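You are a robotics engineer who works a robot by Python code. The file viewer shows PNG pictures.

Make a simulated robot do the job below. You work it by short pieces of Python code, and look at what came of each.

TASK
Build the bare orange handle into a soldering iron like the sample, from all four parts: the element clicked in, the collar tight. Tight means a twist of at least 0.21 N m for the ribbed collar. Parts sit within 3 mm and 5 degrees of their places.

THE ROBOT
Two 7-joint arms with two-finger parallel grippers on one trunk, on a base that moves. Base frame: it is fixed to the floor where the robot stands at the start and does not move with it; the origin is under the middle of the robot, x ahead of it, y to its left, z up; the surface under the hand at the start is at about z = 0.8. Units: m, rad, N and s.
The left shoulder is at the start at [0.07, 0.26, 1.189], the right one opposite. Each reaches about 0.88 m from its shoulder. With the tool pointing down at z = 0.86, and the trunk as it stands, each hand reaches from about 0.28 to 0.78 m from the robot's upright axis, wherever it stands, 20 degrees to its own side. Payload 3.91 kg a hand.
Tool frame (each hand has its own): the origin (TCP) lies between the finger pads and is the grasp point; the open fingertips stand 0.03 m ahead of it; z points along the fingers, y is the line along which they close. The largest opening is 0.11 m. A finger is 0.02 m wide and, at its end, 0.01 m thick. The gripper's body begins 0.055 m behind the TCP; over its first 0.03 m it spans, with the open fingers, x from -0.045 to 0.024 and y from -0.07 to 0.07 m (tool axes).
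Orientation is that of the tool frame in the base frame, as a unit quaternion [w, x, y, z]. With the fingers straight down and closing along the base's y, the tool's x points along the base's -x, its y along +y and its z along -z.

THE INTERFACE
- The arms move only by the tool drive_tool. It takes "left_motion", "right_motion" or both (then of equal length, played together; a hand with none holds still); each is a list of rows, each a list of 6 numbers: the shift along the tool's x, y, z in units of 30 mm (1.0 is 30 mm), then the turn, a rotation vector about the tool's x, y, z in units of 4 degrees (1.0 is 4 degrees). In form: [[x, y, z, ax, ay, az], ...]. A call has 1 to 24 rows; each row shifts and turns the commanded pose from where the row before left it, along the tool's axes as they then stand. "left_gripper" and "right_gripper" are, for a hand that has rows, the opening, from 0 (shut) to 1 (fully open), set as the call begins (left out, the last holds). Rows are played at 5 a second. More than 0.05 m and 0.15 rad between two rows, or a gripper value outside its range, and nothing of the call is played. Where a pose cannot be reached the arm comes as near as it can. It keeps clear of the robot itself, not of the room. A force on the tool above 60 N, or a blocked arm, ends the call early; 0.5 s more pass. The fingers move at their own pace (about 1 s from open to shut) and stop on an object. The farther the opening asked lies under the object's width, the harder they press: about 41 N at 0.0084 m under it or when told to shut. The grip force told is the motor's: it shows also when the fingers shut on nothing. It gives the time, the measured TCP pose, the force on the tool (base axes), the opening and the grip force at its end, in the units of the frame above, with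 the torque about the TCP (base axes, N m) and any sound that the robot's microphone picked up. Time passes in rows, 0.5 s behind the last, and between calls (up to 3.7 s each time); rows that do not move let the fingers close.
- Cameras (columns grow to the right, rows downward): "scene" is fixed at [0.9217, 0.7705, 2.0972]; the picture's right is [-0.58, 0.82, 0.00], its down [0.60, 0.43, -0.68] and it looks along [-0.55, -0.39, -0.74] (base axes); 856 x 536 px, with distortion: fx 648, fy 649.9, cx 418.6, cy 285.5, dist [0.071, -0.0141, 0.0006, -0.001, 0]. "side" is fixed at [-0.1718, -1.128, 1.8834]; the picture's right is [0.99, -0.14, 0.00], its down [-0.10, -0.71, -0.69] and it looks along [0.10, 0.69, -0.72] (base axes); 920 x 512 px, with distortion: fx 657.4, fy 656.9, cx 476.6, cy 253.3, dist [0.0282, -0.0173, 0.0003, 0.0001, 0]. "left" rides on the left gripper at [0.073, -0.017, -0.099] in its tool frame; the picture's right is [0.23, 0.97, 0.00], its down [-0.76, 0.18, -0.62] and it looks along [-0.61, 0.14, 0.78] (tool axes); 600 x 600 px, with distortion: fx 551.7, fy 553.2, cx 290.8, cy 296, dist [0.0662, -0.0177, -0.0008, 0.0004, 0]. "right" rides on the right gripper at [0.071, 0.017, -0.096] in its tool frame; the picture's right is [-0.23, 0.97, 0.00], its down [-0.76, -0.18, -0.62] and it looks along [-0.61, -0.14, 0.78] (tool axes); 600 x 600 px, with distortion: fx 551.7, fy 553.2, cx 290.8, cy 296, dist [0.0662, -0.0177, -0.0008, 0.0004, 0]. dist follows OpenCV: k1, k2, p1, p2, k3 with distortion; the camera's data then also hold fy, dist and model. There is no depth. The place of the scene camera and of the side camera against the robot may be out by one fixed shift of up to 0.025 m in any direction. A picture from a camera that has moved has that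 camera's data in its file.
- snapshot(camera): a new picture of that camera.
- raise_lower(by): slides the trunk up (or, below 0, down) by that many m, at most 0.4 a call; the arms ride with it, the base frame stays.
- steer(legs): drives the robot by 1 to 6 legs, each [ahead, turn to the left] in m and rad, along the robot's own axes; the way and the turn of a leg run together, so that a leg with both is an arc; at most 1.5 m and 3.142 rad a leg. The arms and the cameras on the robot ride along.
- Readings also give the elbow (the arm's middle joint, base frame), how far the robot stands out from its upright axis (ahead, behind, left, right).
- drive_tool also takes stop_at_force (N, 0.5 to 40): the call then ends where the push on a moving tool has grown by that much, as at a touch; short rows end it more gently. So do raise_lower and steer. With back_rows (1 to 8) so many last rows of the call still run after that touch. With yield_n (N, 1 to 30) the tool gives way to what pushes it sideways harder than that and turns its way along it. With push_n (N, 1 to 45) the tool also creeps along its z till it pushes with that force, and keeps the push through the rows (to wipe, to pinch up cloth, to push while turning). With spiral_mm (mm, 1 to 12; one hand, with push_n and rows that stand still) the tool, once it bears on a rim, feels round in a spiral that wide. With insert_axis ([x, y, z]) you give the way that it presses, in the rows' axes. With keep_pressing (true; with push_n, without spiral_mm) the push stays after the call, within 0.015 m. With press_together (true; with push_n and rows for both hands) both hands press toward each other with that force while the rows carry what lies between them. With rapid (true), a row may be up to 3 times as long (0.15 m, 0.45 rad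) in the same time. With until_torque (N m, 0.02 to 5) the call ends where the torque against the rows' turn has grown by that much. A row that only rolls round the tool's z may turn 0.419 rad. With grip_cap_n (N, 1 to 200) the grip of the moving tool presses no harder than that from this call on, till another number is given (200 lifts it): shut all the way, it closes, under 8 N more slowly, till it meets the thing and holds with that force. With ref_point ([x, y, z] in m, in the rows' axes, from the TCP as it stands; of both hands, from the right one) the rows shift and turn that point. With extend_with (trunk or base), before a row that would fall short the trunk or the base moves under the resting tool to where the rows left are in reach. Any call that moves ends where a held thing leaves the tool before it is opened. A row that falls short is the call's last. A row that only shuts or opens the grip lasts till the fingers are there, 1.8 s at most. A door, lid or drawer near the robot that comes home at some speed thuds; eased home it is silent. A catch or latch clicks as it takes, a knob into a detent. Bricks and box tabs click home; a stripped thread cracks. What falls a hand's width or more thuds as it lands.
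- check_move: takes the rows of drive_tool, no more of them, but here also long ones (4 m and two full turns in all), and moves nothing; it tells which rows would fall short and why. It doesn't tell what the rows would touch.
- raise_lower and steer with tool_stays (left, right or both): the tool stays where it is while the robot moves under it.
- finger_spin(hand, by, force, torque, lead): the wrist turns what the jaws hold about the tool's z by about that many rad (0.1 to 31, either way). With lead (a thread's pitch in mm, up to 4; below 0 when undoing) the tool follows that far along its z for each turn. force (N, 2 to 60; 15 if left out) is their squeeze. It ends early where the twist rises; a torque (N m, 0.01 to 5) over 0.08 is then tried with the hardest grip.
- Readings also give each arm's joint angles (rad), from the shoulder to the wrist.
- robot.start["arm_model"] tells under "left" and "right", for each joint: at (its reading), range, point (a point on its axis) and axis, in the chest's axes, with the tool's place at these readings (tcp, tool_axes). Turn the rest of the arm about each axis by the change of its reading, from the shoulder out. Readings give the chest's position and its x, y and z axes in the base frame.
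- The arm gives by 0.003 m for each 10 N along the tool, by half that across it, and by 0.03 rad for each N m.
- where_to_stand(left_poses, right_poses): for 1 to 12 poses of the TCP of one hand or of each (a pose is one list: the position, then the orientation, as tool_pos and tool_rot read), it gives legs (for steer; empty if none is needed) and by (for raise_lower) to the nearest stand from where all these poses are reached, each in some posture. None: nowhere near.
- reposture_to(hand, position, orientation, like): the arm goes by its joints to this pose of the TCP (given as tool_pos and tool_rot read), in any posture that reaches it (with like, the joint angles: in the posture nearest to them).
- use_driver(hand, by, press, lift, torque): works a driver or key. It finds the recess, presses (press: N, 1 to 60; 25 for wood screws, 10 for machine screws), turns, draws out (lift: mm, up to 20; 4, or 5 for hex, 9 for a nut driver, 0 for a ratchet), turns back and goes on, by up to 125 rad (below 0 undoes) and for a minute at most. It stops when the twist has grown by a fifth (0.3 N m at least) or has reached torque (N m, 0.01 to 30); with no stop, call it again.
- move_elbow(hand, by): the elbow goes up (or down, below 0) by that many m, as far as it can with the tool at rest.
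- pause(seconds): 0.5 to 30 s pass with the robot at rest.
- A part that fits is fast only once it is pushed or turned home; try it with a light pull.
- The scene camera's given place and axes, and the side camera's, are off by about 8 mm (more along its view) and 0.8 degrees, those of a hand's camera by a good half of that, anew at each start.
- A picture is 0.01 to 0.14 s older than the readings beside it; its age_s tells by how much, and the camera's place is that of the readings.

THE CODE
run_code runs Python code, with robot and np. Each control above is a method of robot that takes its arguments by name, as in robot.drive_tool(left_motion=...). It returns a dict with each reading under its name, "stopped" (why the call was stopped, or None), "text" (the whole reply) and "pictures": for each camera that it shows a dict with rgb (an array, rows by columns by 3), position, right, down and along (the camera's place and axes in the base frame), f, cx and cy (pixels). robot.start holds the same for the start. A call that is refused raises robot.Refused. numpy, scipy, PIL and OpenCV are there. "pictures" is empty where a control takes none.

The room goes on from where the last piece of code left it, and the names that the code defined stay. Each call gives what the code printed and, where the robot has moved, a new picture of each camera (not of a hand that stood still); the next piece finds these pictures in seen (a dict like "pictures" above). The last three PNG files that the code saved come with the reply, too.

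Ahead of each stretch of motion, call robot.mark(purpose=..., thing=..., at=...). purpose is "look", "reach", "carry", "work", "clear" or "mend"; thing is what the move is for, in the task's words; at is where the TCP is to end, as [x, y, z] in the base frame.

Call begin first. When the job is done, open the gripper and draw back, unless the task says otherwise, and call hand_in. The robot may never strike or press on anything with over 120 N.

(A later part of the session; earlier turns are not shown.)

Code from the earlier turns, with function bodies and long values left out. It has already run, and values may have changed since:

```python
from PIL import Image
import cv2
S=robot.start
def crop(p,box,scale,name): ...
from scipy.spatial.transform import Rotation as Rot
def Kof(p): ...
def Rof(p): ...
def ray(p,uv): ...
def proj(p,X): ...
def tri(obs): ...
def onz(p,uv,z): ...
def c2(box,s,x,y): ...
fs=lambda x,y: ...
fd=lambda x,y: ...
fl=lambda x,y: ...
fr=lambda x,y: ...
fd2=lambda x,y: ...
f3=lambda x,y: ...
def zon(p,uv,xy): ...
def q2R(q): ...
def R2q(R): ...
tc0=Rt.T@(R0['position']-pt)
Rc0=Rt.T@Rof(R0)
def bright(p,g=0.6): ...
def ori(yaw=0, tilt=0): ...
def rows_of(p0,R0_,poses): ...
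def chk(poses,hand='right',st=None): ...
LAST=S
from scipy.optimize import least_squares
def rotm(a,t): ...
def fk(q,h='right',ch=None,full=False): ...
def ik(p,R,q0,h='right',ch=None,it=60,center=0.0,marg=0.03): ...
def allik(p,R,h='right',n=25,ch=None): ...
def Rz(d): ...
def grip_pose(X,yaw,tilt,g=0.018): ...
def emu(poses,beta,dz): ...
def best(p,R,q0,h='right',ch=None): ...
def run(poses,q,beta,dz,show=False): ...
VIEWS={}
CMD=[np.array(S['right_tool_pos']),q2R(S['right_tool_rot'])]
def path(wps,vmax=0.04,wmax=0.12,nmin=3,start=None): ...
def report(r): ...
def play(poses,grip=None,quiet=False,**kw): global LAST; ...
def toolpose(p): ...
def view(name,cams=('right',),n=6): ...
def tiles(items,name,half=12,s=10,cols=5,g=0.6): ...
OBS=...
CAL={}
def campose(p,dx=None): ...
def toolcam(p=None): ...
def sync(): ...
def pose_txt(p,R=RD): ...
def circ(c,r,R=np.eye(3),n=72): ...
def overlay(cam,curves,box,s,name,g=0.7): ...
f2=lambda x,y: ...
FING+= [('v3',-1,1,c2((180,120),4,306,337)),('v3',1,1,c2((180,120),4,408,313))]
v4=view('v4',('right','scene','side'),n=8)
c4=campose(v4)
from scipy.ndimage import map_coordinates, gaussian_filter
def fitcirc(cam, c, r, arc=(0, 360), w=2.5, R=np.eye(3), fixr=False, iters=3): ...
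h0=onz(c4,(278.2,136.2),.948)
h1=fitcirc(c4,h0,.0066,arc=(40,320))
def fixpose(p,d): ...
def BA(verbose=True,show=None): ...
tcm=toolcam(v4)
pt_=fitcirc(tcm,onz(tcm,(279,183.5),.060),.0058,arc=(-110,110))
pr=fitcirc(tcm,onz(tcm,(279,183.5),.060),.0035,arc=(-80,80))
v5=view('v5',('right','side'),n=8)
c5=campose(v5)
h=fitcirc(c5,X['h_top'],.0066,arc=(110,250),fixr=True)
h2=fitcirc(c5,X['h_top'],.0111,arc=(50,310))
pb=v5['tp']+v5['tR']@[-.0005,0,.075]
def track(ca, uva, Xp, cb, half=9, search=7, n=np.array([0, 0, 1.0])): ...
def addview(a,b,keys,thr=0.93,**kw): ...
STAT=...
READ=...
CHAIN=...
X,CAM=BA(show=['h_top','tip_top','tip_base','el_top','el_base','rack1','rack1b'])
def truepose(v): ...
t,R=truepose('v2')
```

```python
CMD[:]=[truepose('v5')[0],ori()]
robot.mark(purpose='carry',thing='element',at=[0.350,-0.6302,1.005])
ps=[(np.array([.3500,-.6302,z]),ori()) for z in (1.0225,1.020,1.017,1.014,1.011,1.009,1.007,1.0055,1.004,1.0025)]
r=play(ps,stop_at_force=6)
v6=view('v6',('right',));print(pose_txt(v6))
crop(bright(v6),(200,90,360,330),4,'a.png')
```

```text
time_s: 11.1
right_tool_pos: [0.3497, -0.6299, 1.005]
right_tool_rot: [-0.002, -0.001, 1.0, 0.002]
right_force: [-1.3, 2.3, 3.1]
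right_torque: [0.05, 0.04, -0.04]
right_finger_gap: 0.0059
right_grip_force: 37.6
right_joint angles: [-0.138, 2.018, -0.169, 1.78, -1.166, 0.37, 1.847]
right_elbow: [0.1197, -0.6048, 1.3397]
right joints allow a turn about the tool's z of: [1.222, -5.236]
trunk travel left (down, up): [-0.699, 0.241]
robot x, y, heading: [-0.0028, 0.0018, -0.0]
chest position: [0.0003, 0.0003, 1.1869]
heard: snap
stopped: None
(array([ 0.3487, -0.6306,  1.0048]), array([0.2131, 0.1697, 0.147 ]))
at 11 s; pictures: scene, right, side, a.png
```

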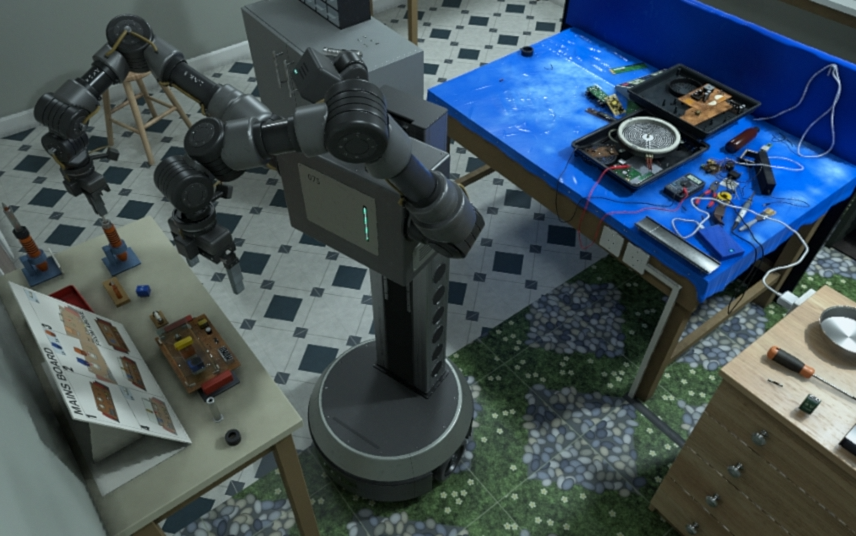

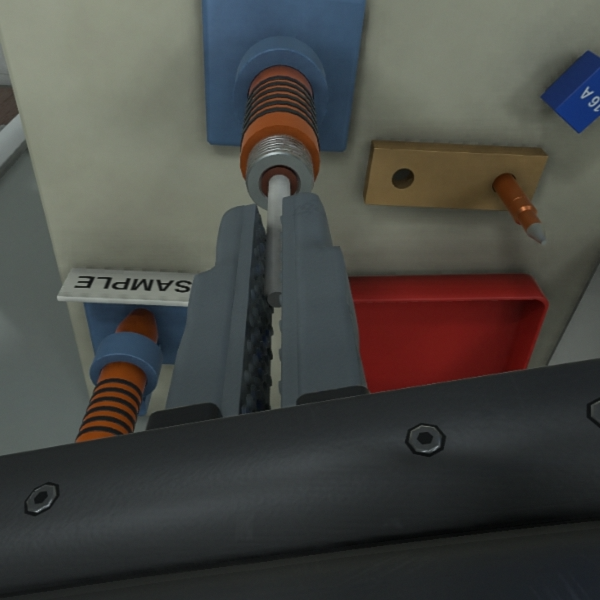

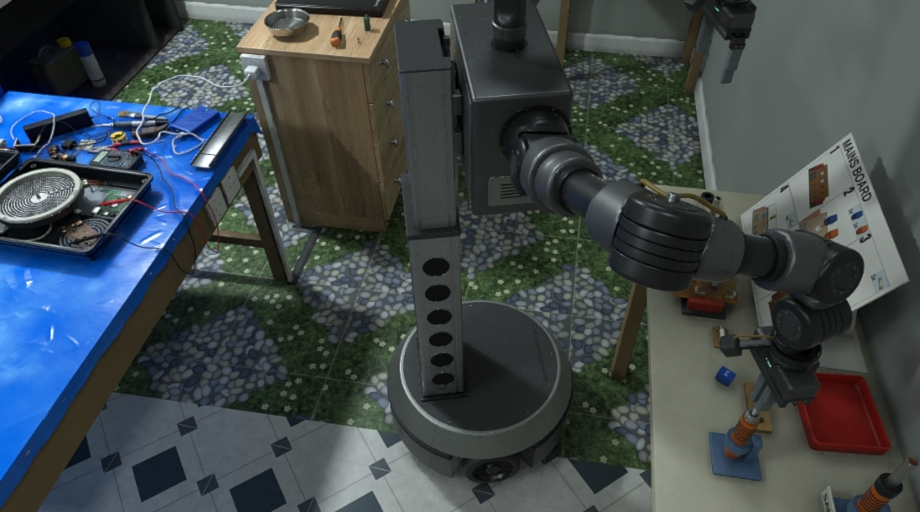

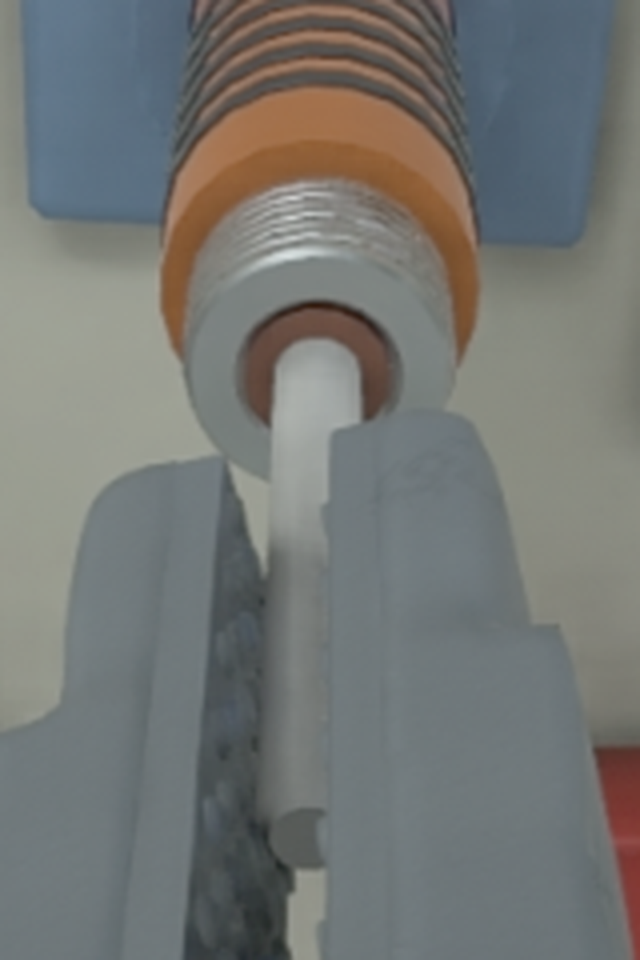

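```python
def reg(name,a,keys,chain=True,**kw):
    p=VIEWS[name];L=[toolpose(p)[0],np.array(LAST['right_tool_pos'])]+([CMD[0].copy()] if chain else [])
    p['tp']=np.mean(L,0)
    for x in ([a] if isinstance(a,str) else a): addview(x,name,[k for k in keys if name not in OBS[k]],**kw)
reg('v6','v5',STAT,chain=False)
robot.mark(purpose='work',thing='element',at=[0.350,-0.6302,1.006])
ps=[(np.array([.3498,-.6300,z]),ori()) for z in (1.0037,1.0048,1.0058,1.0058,1.0058,1.0058)]
r=play(ps,stop_at_force=8)
v7=view('v7',('right',));print(pose_txt(v7))
Image.fromarray(np.hstack([np.array(crop(bright(v),(200,90,360,330),3.5,'a.png')) for v in (v6,v7)])).save('a.png')
```

```text
v5 v6 {'rack1': 0.98, 'rack2': 0.98, 'rack3': 0.99, 'rack1b': 0.98, 'rack2b': 0.98, 'hb': 0.99, 'cube1': 0.99, 'cube2': 1.0, 'sign': 0.69, 'hb2': 1.0, 'sign3': 0.99, 'sign4': 0.95, 'tray1': 0.99, 'hole': 0.99, 'cube4': 1.0}
time_s: 12.5
right_tool_pos: [0.3495, -0.6298, 1.005]
right_tool_rot: [0.0, -0.001, 1.0, 0.001]
right_force: [0.9, -0.1, -4.8]
right_mean force: [0.06, 1.18, -3.49]
right_torque: [-0.08, 0.01, 0.02]
right_finger_gap: 0.0059
right_grip_force: 37.9
right_joint angles: [-0.127, 2.016, -0.176, 1.787, -1.168, 0.367, 1.85]
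right_elbow: [0.1196, -0.604, 1.341]
right joints allow a turn about the tool's z of: [1.222, -5.061]
trunk travel left (down, up): [-0.699, 0.241]
robot x, y, heading: [-0.0028, 0.0018, -0.0]
chest position: [0.0011, -0.0004, 1.1868]
stopped: None
(array([ 0.3492, -0.6304,  1.006 ]), array([ 0.0896, -0.0676,  0.1043]))
at 13 s; pictures: scene, side, a.png
```

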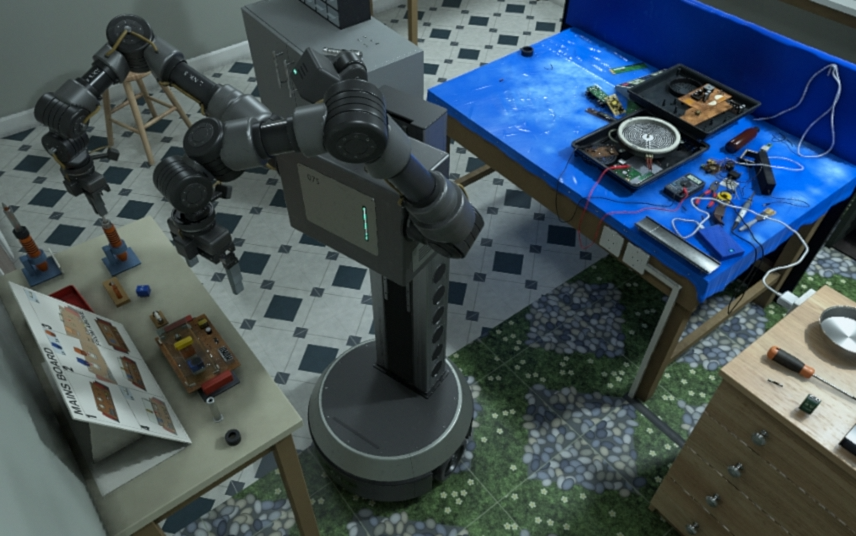

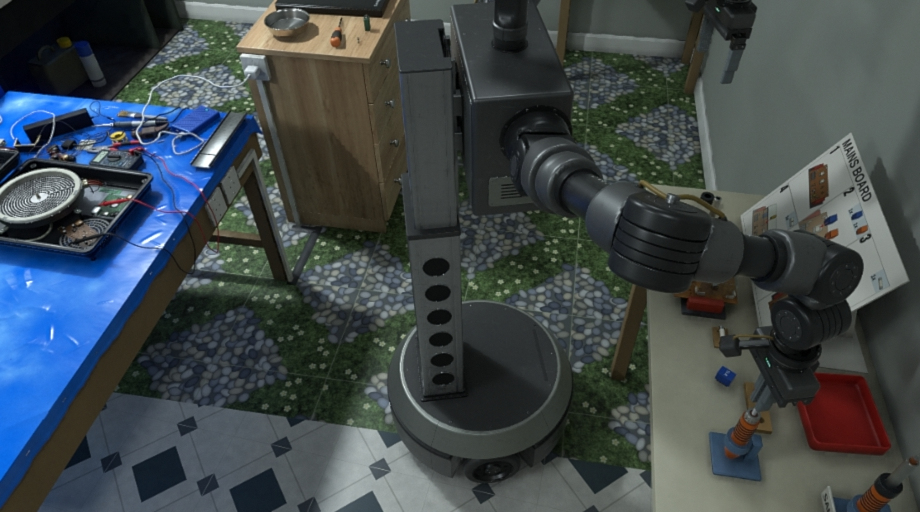

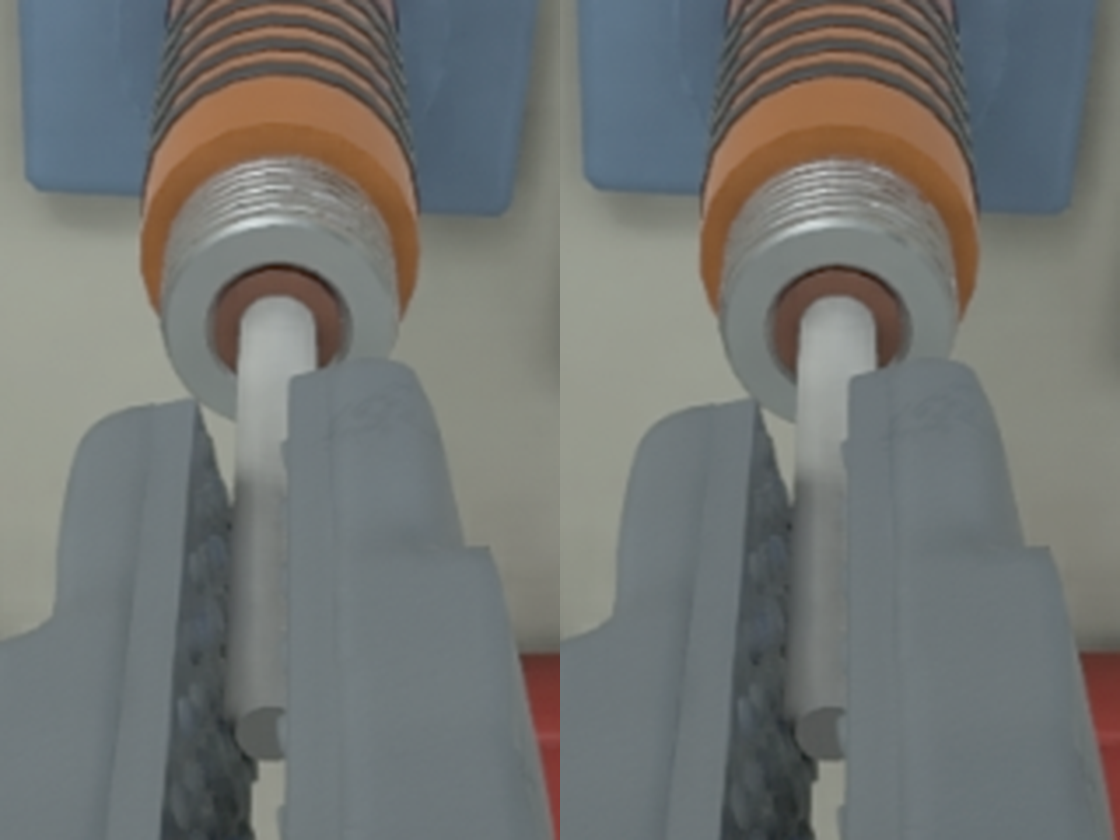

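```python
X,CAM=BA(show=['h_top','tip_top','tip_base'])
for k in ['v6']: print(k,truepose(k)[0])
cc=CAM['v2']
ax=lambda z:X['tip_base']+(X['tip_top']-X['tip_base'])*(z-X['tip_base'][2])/(X['tip_top'][2]-X['tip_base'][2])
overlay(cc,[circ(ax(z),r_) for z,r_ in [(.811,.006),(.84,.006),(.851,.0063),(.864,.0045)]],(420,155,540,325),7,'a.png')
crop(bright(cc),(420,155,540,325),7,'b.png')
overlay(CAM['v6'],[circ(ax(z),r_) for z,r_ in [(.811,.006),(.84,.006),(.851,.0063),(.864,.0045)]],(480,160,560,255),10,'c.png')
```

```text
cal [ 0.0102  0.0059 -0.01    0.003   0.0035  0.0052 -0.0002  0.0008  0.0014] 
sd  [0.0004 0.0003 0.0006 0.0023 0.0019 0.0017 0.0001 0.0001 0.0032] cost 38.51899442302504
[[-0.2, -0.5], [0.3, 0.2], [0.2, 0.6], [-0.0, -2.3], [0.2, -0.0], [-0.2, 1.6], [-0.3, 0.6], [-0.1, -0.6], [0.1, -0.1]]
v0 [ 0.0001  0.0001 -0.0001  0.0006 -0.0002 -0.0001] {}
v0_scene [0.0012 0.0044 0.003  0.002  0.0021 0.0024] {}
v0_side [0.0091 0.0124 0.0038 0.0002 0.001  0.006 ] {}
v1 [ 0.0001  0.0002  0.0003 -0.0006 -0.0001  0.0001] {}
v2 [-0.0001 -0.0001 -0.      0.0013 -0.0002 -0.0002] {'hb': (1.2, 0.7)}
v4 [-0.0001 -0.0002 -0.0001  0.0008  0.0006  0.0006] {}
v5 [-0.0006  0.0002 -0.0002 -0.0004  0.0014 -0.    ] {}
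v6 [ 0.0006 -0.0003  0.0001 -0.0013 -0.0015 -0.0006] {}
tip_top [ 0.4466 -0.5185  0.8759] [0.0006 0.0003 0.0007]
tip_base [ 0.4458 -0.5188  0.8129] [0.0007 0.0004 0.001 ]
h_top [ 0.3501 -0.63    0.9456] [0.0007 0.0003 0.0017]
v6 [ 0.3498 -0.6305  1.0051]
at 13 s; pictures: a.png, b.png, c.png
```

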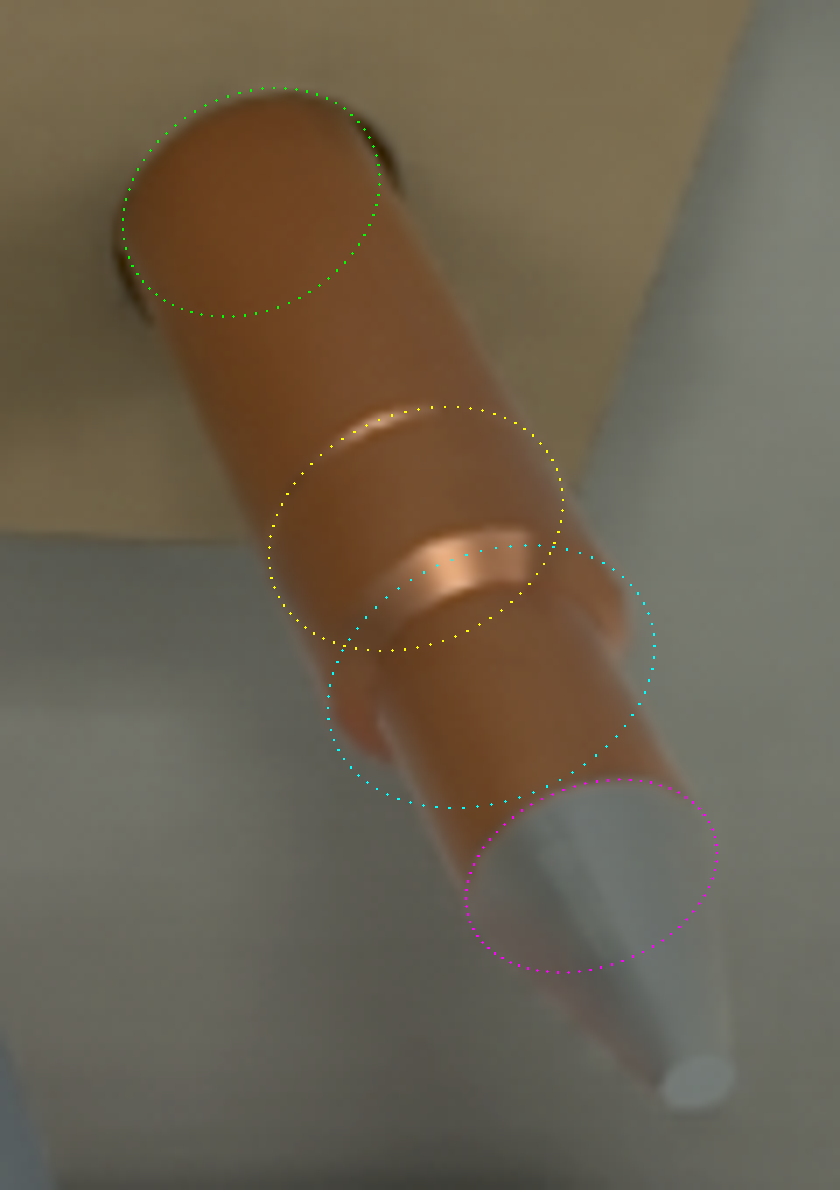

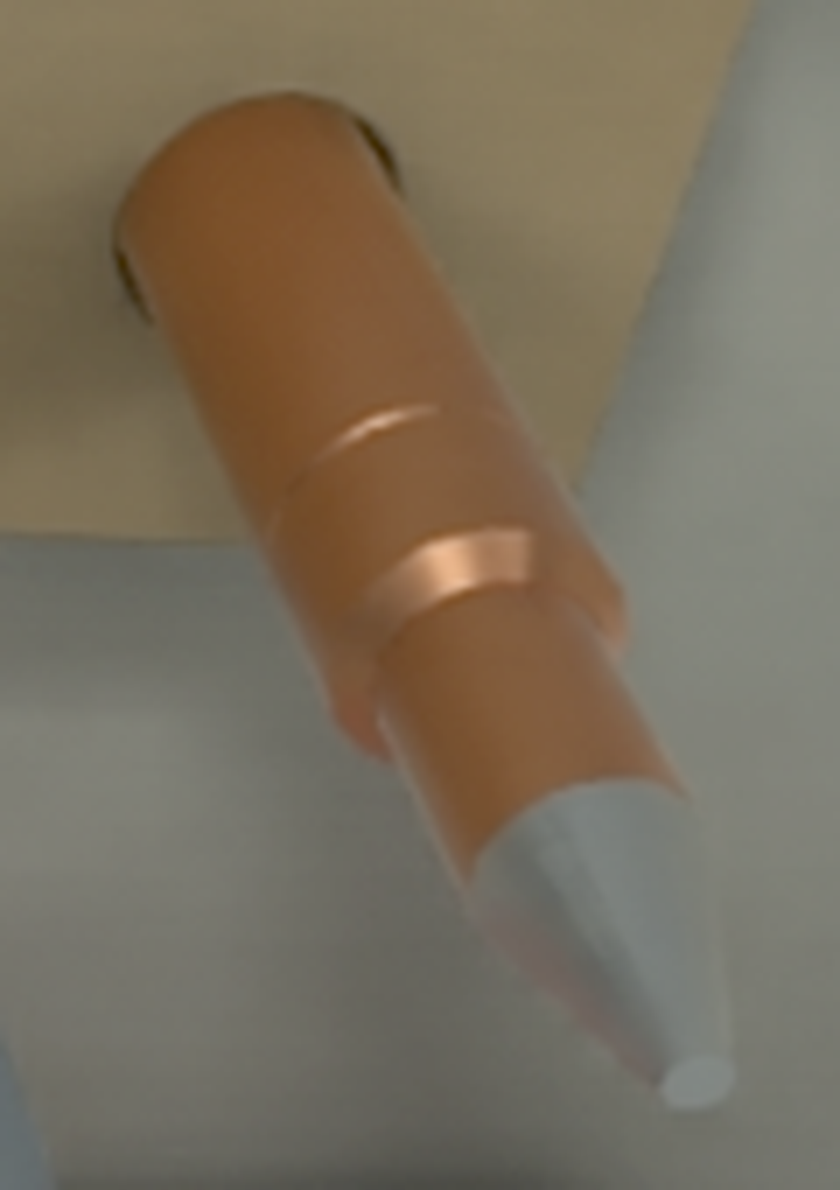

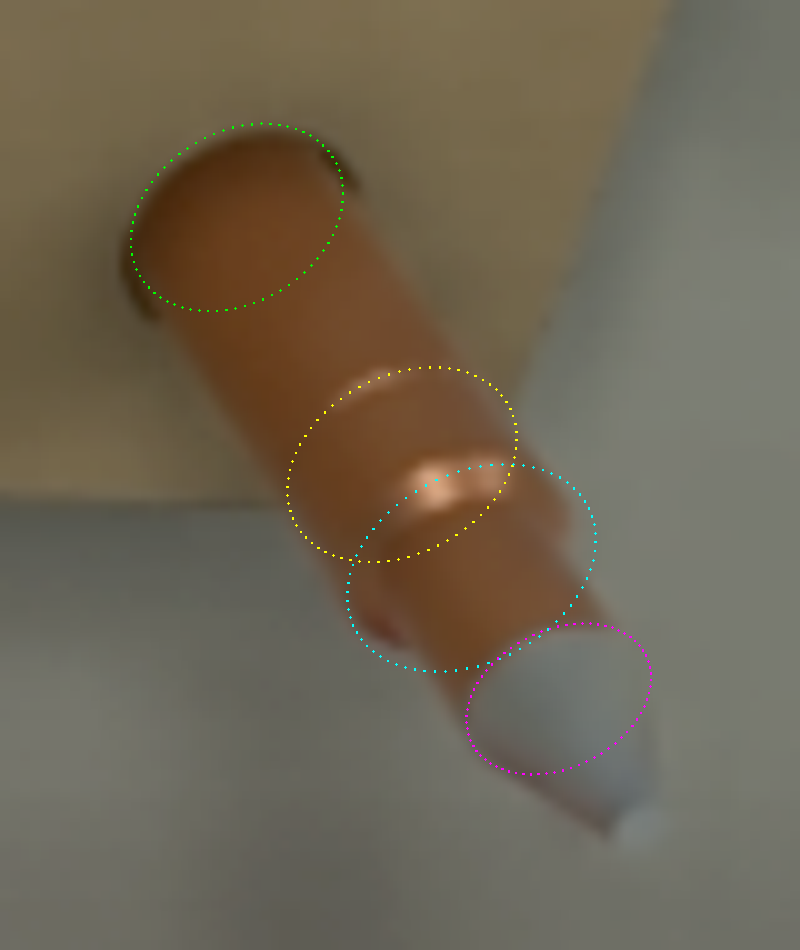

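```python
robot.mark(purpose='clear',thing='element',at=[0.350,-0.630,1.006])
r=play([tuple(CMD)],grip=0.3,quiet=True);print(r['right_finger_gap'],r['stopped'])
assert r['right_finger_gap']>0.03
robot.mark(purpose='reach',thing='tip',at=[0.4464,-0.5186,0.856])
ps=path([((.385,-.627,1.008),ori()),((.430,-.56,.975),ori()),((.4450,-.5195,.915),ori()),((.4452,-.5186,.856),ori())],vmax=0.03);print(len(ps))
r=play(ps)
v8=view('v8',('right','side'));print(pose_txt(v8))
reg('v8',['v2','v6'],STAT+['tip_top','tip_base'])
X,CAM=BA(show=['h_top','tip_top','tip_base'])
t,R=truepose('v8');print(t,'tip in tool',R.T@(X['tip_top']-t),R.T@(X['tip_base']-t))
overlay(CAM['v8'],[circ(ax(z),r_) for z,r_ in [(.811,.006),(.84,.006),(.876,.0013),(.864,.0045)]],(180,140,380,400),4,'a.png')
```

```text
0.0331 None
11
time_s: 16.9
right_tool_pos: [0.4462, -0.5193, 0.8556]
right_tool_rot: [0.0, -0.001, 1.0, 0.001]
right_force: [0.0, 0.0, 0.2]
right_torque: [0.0, 0.0, 0.01]
right_finger_gap: 0.0331
right_grip_force: 0.0
right_joint angles: [-1.011, 2.183, 0.319, 1.773, -0.759, 0.168, 2.253]
right_elbow: [0.2766, -0.5644, 1.2848]
right joints allow a turn about the tool's z of: [0.698, -5.411]
trunk travel left (down, up): [-0.698, 0.242]
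robot x, y, heading: [-0.0028, 0.0018, -0.0]
chest position: [0.0007, -0.0, 1.1869]
stopped: None
(array([ 0.4452, -0.5186,  0.8566]), array([ 0.0165, -0.0021,  0.1025]))
v2 v8 {'rack1': 0, 'rack2': 0.7, 'rack3': 0.58, 'rack1b': 0.91, 'rack2b': 0.96, 'hb': 0, 'cube1': 0.76, 'cube2': 0.92, 'tip_top': 0.77, 'tip_base': 0.12}
v6 v8 {'rack1': 0, 'rack2': 0.78, 'rack3': 0.79, 'rack1b': 0.9, 'hb': 0, 'cube1': 0.8, 'cube2': 0.88, 'hb2': 0, 'sign3': 0, 'sign4': 0, 'tray1': -0.16, 'hole': 0.44, 'cube4': 0}
cal [ 0.0105  0.0062 -0.0099  0.0009  0.0025  0.0059 -0.0002  0.0008  0.0021] 
sd  [0.0004 0.0003 0.0006 0.0022 0.0018 0.0016 0.0001 0.0001 0.0032] cost 41.99170405110806
[[-0.1, -0.4], [0.4, 0.2], [0.2, 0.5], [0.0, -2.6], [0.1, 0.0], [-0.1, 1.5], [-0.3, 0.6], [-0.1, -0.6], [0.0, -0.1]]
v0 [ 0.      0.0001 -0.0001  0.0004  0.0001 -0.0002] {}
v0_scene [0.0011 0.0036 0.0027 0.0015 0.0006 0.0012] {}
v0_side [ 0.0076  0.0138  0.003  -0.0004 -0.0003  0.0046] {}
v1 [ 0.0003  0.0001  0.0004 -0.0008 -0.0004 -0.0001] {}
v2 [ 0.0003 -0.0003  0.0001  0.0012 -0.0006 -0.0004] {'hb': (1.2, 0.8)}
v4 [-0.0001 -0.0001 -0.0001  0.0009  0.0006  0.0005] {}
v5 [-0.0006  0.0002 -0.0002 -0.0003  0.0014 -0.0001] {}
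v6 [ 0.0007 -0.0003  0.0002 -0.0012 -0.0016 -0.0007] {}
v8 [-0.0007  0.0004 -0.0002  0.0002  0.0004  0.0001] {}
tip_top [ 0.447  -0.5187  0.8762] [0.0005 0.0003 0.0007]
tip_base [ 0.4463 -0.5191  0.8132] [0.0006 0.0004 0.001 ]
h_top [ 0.3502 -0.63    0.9457] [0.0007 0.0003 0.0016]
[ 0.4449 -0.5185  0.8558] tip in tool [-0.0021 -0.0002 -0.0203] [-0.0014 -0.0006  0.0426]
at 17 s; pictures: scene, right, side, a.png
```

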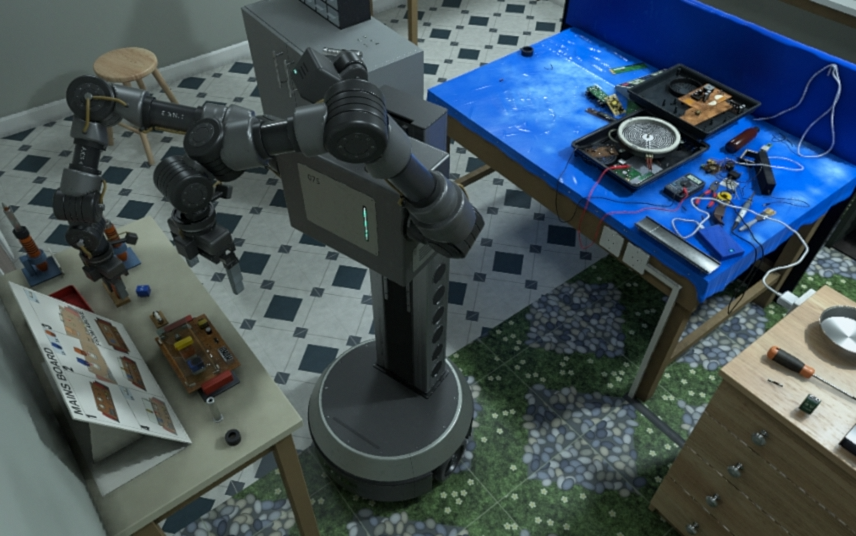

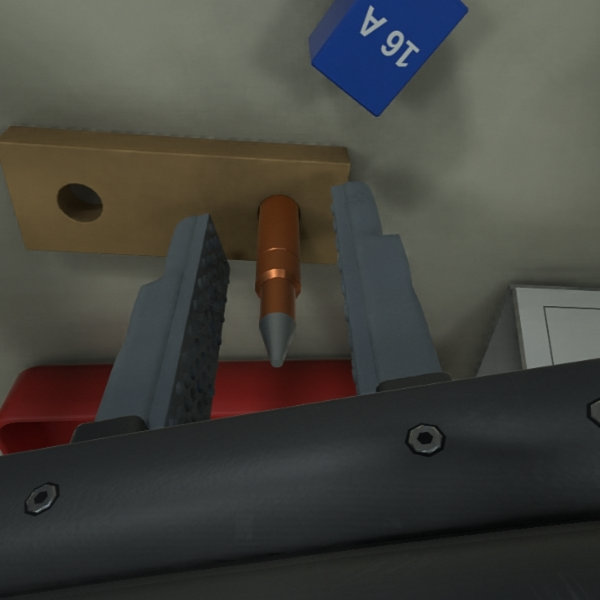

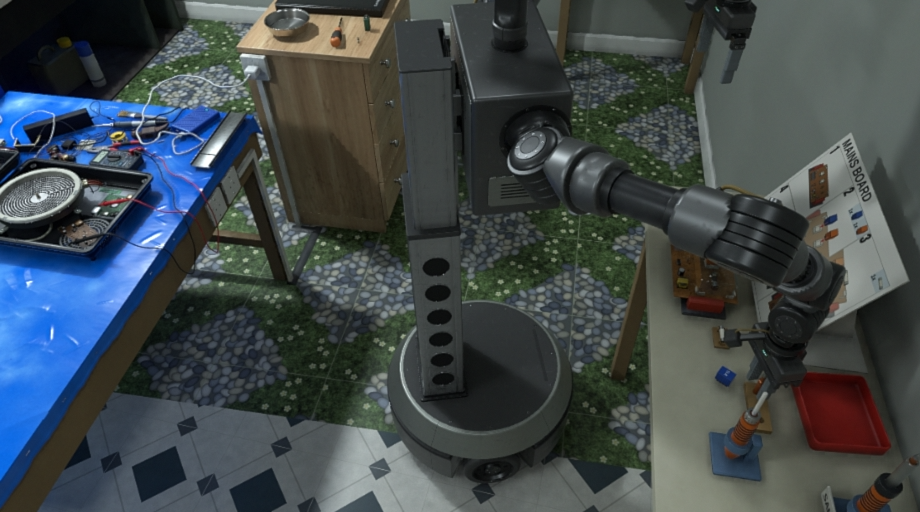

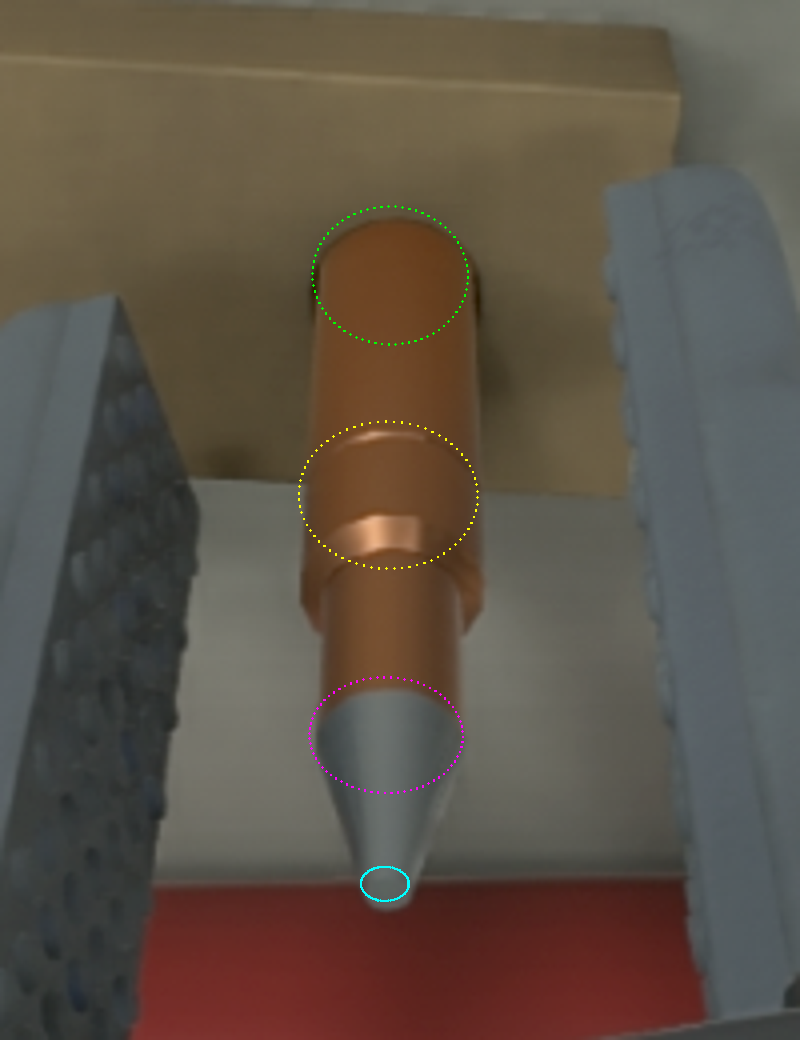

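```python
robot.mark(purpose='reach',thing='tip',at=[0.4470,-0.5186,0.856])
r=play([(np.array([.4472,-.5186,.856]),ori())]*6,grip=0.0,grip_cap_n=35)
v9=view('v9',('right',));print(pose_txt(v9))
assert 0.008<r['right_finger_gap']<0.013
robot.mark(purpose='carry',thing='tip',at=[0.350,-0.630,1.022])
ps=path([((.4472,-.5186,.89),ori()),((.430,-.540,1.02),ori()),((.385,-.592,1.085),ori()),((.3525,-.6275,1.083),ori()),((.3502,-.630,1.069),ori())],vmax=0.03);print(len(ps))
r=play(ps)
v10=view('v10',('right','side','scene'));print(pose_txt(v10))
reg('v10',['v4','v5'],STAT)
X,CAM=BA(show=['h_top'])
t,R=truepose('v10');ET=X['h_top']+[0,0,.060];print(t,'elem top in tool',R.T@(ET-t))
overlay(CAM['v10'],[circ(ET,.003),circ(X['h_top'],.0066),circ(t+R@[0,0,.055],.0058)],(220,90,340,240),7,'a.png')
Image.fromarray(np.hstack([np.array(crop(bright(v),(220,170,340,380),4.5,'b.png')) for v in (v9,v10)])).save('b.png')
crop(bright(VIEWS['v10_side']),(735,350,800,425),12,'c.png')
```

```text
time_s: 18.1
right_tool_pos: [0.4479, -0.5189, 0.8532]
right_tool_rot: [-0.001, 0.0, 1.0, 0.002]
right_force: [-0.2, 0.1, 0.3]
right_mean force: [0.0, 0.34, 0.24]
right_torque: [0.02, 0.03, -0.01]
right_finger_gap: 0.0105
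right_grip_force: 33.0
right_joint angles: [-1.018, 2.187, 0.321, 1.763, -0.756, 0.175, 2.25]
right_elbow: [0.2782, -0.5652, 1.2825]
right joints allow a turn about the tool's z of: [0.698, -5.411]
trunk travel left (down, up): [-0.698, 0.242]
robot x, y, heading: [-0.0028, 0.0018, -0.0]
chest position: [0.0007, 0.0002, 1.1869]
stopped: None
(array([ 0.4461, -0.5193,  0.8561]), array([ 0.1085,  0.0311, -0.0076]))
13
time_s: 21.2
right_tool_pos: [0.3494, -0.6295, 1.0663]
right_tool_rot: [-0.001, 0.0, 1.0, 0.001]
right_force: [0.2, -0.3, -0.1]
right_torque: [-0.02, -0.02, 0.01]
right_finger_gap: 0.0105
right_grip_force: 32.7
right_joint angles: [-0.07, 2.135, -0.182, 1.763, -1.203, 0.504, 1.826]
right_elbow: [0.1159, -0.5794, 1.3829]
right joints allow a turn about the tool's z of: [1.222, -5.061]
trunk travel left (down, up): [-0.698, 0.242]
robot x, y, heading: [-0.0028, 0.0018, -0.0]
chest position: [0.0005, -0.0001, 1.1875]
stopped: None
(array([ 0.3479, -0.6302,  1.0662]), array([0.0894, 0.0366, 0.0211]))
v4 v10 {'rack1': 0.97, 'rack2': 0.97, 'rack3': 0.99, 'rack1b': 0.97, 'rack2b': 0.97, 'hb': 0.99, 'cube1': 0.99, 'cube2': 1.0, 'sign': 0.64, 'hb2': 1.0, 'sign3': 0.98, 'sign4': 0.94, 'tray1': 0.99, 'hole': 0.99, 'cube4': 1.0, 'card1': 0.99}
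v5 v10 {'sign': 0.64}
cal [ 0.0104  0.006  -0.0098  0.001   0.0032  0.0059 -0.0002  0.0008  0.0014] 
sd  [0.0004 0.0003 0.0006 0.0021 0.0017 0.0016 0.0001 0.0001 0.0031] cost 44.91915098011816
[[-0.1, -0.4], [0.4, 0.2], [0.2, 0.5], [-0.0, -2.6], [0.1, 0.0], [-0.1, 1.5], [-0.3, 0.6], [-0.1, -0.6], [0.0, -0.1]]
v0 [ 0.      0.     -0.0001  0.0002 -0.     -0.0002] {}
v0_scene [0.0012 0.0039 0.0029 0.0015 0.0008 0.0014] {}
v0_side [ 0.0077  0.0134  0.0031 -0.0002 -0.0002  0.0048] {}
v1 [ 0.0003  0.      0.0004 -0.0008 -0.0004 -0.0001] {}
v10 [-0.0001  0.0003  0.0002  0.0009  0.0002  0.0009] {}
v2 [ 0.0003 -0.0003  0.0001  0.0012 -0.0005 -0.0005] {'hb': (1.2, 0.8)}
v4 [-0.     -0.0002 -0.0002  0.0008  0.0006  0.0003] {}
v5 [-0.0006  0.0001 -0.0003 -0.0005  0.0013 -0.0002] {}
v6 [ 0.0007 -0.0004  0.0002 -0.0017 -0.0016 -0.0008] {}
v8 [-0.0007  0.0004 -0.0002  0.0002  0.0004  0.0001] {}
h_top [ 0.3502 -0.6301  0.9456] [0.0007 0.0003 0.0016]
[ 0.349  -0.6296  1.0673] elem top in tool [-0.0012 -0.0006  0.0617]
at 21 s; pictures: scene, right, side, a.png, b.png, c.png
```

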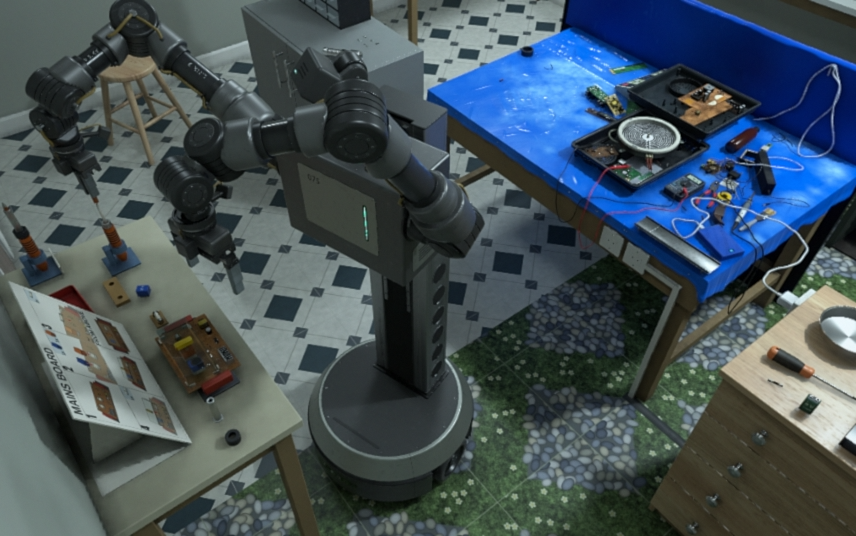

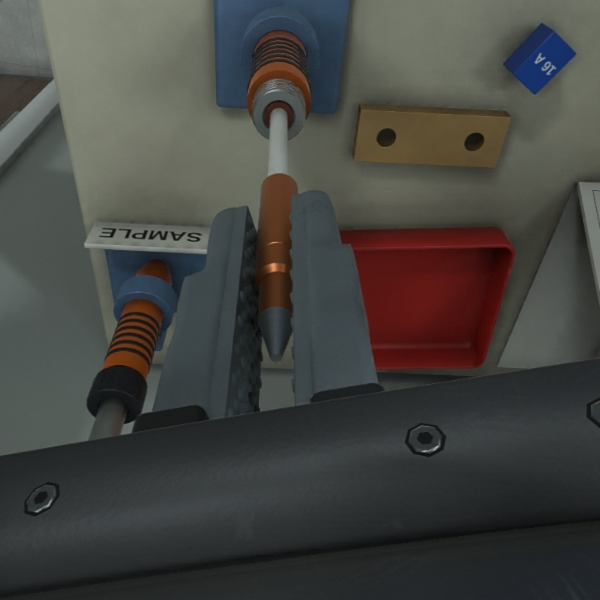

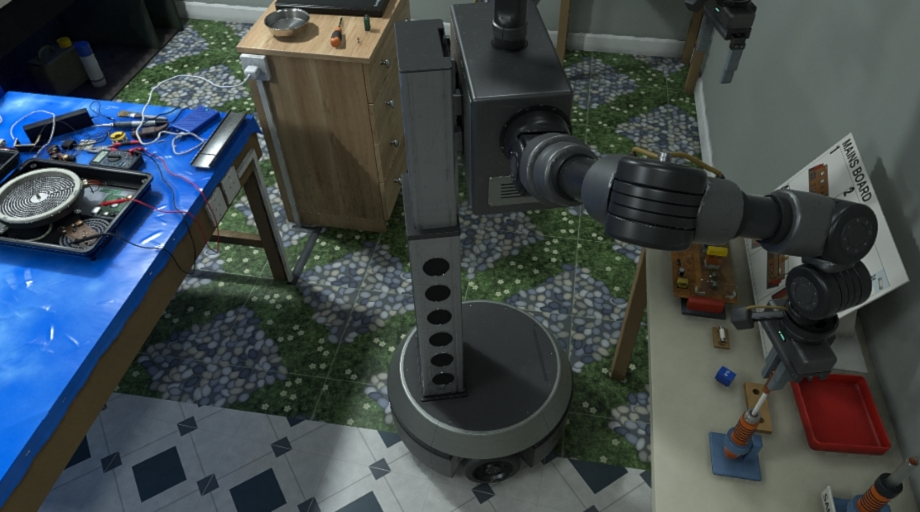

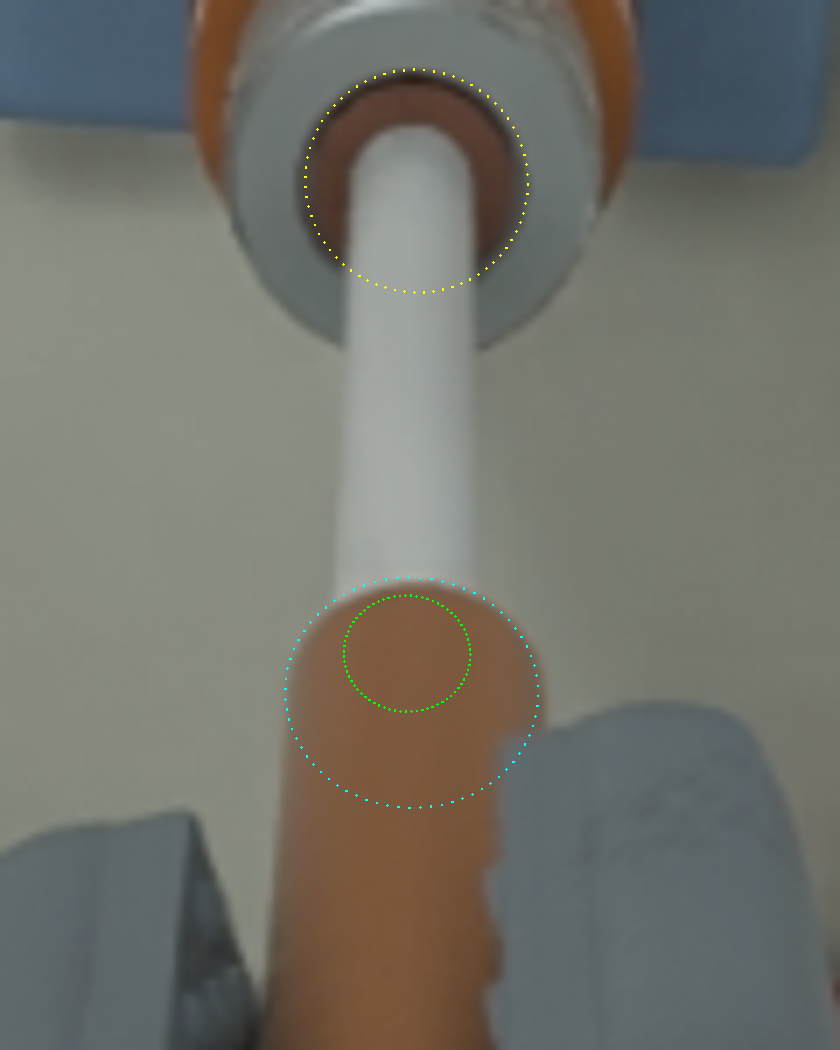

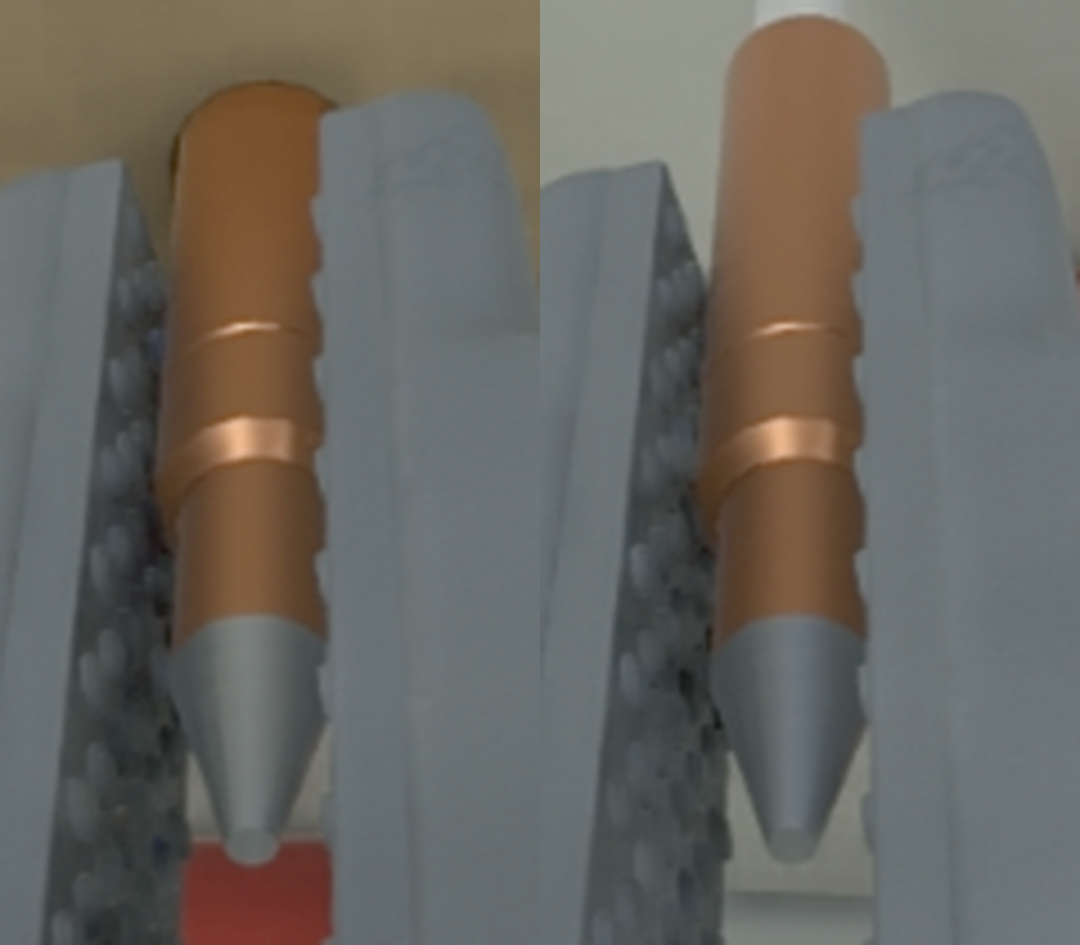

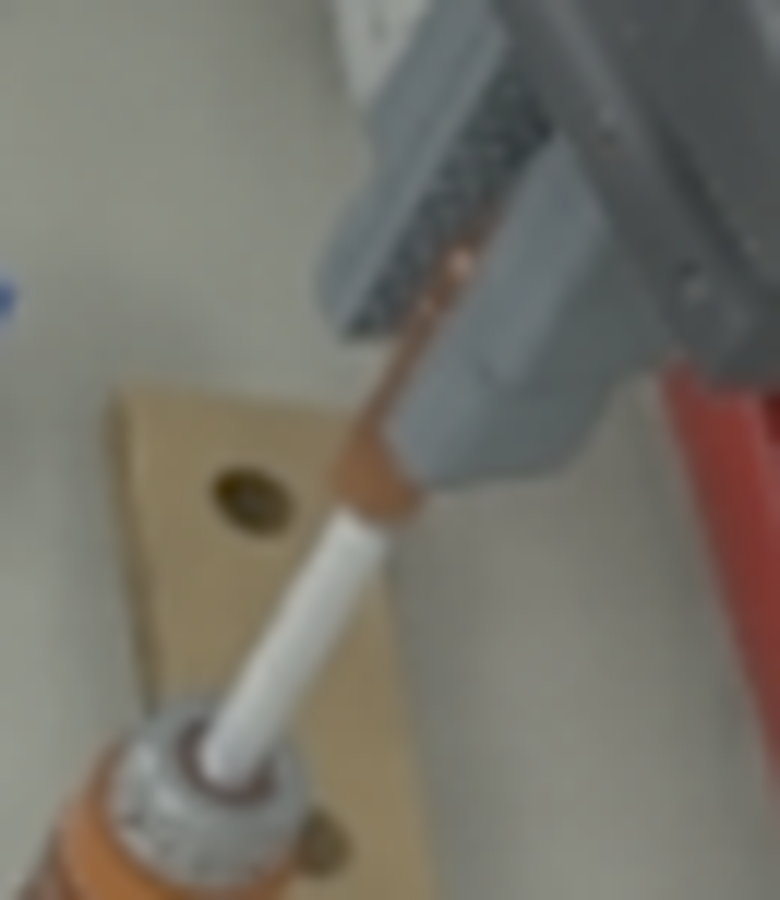

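```python
CMD[:]=[truepose('v10')[0],ori()]
robot.mark(purpose='carry',thing='tip',at=[0.350,-0.6305,1.022])
ps=[(np.array([.3499,-.6305,z]),ori()) for z in (1.0660,1.0640,1.0615,1.059,1.056,1.052,1.047,1.042,1.037,1.032,1.028,1.025,1.023,1.0215,1.020,1.0185)]
r=play(ps,stop_at_force=3)
v11=view('v11',('right','side'));print(pose_txt(v11))
Image.fromarray(np.hstack([np.array(crop(bright(v),(220,100,340,380),3.7,'b.png')) for v in (v10,v11)])).save('b.png')
crop(bright(VIEWS['v11_side']),(735,350,800,425),12,'c.png')
```

```text
time_s: 24.5
right_tool_pos: [0.351, -0.6316, 1.0267]
right_tool_rot: [-0.001, 0.0, 1.0, 0.002]
right_force: [-2.2, 0.4, -1.0]
right_torque: [0.02, 0.01, -0.01]
right_finger_gap: 0.0105
right_grip_force: 32.1
right_joint angles: [-0.117, 2.066, -0.183, 1.775, -1.162, 0.422, 1.847]
right_elbow: [0.119, -0.5939, 1.3576]
right joints allow a turn about the tool's z of: [1.222, -5.061]
trunk travel left (down, up): [-0.699, 0.241]
robot x, y, heading: [-0.0028, 0.0018, -0.0]
chest position: [0.0005, 0.0001, 1.1874]
stopped in row 14 (right hand): the force on the tool changed by as much as was asked; the commanded pose now lies on the row's line, as far along as the tool got
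stopped: stopped in row 14 (right hand): the force on the tool changed by as much as was asked; the commanded pose now lies on the row's line, as far along as the tool got
(array([ 0.3501, -0.6315,  1.0266]), array([0.1158, 0.1453, 0.0121]))
at 25 s; pictures: scene, right, side, b.png, c.png
```

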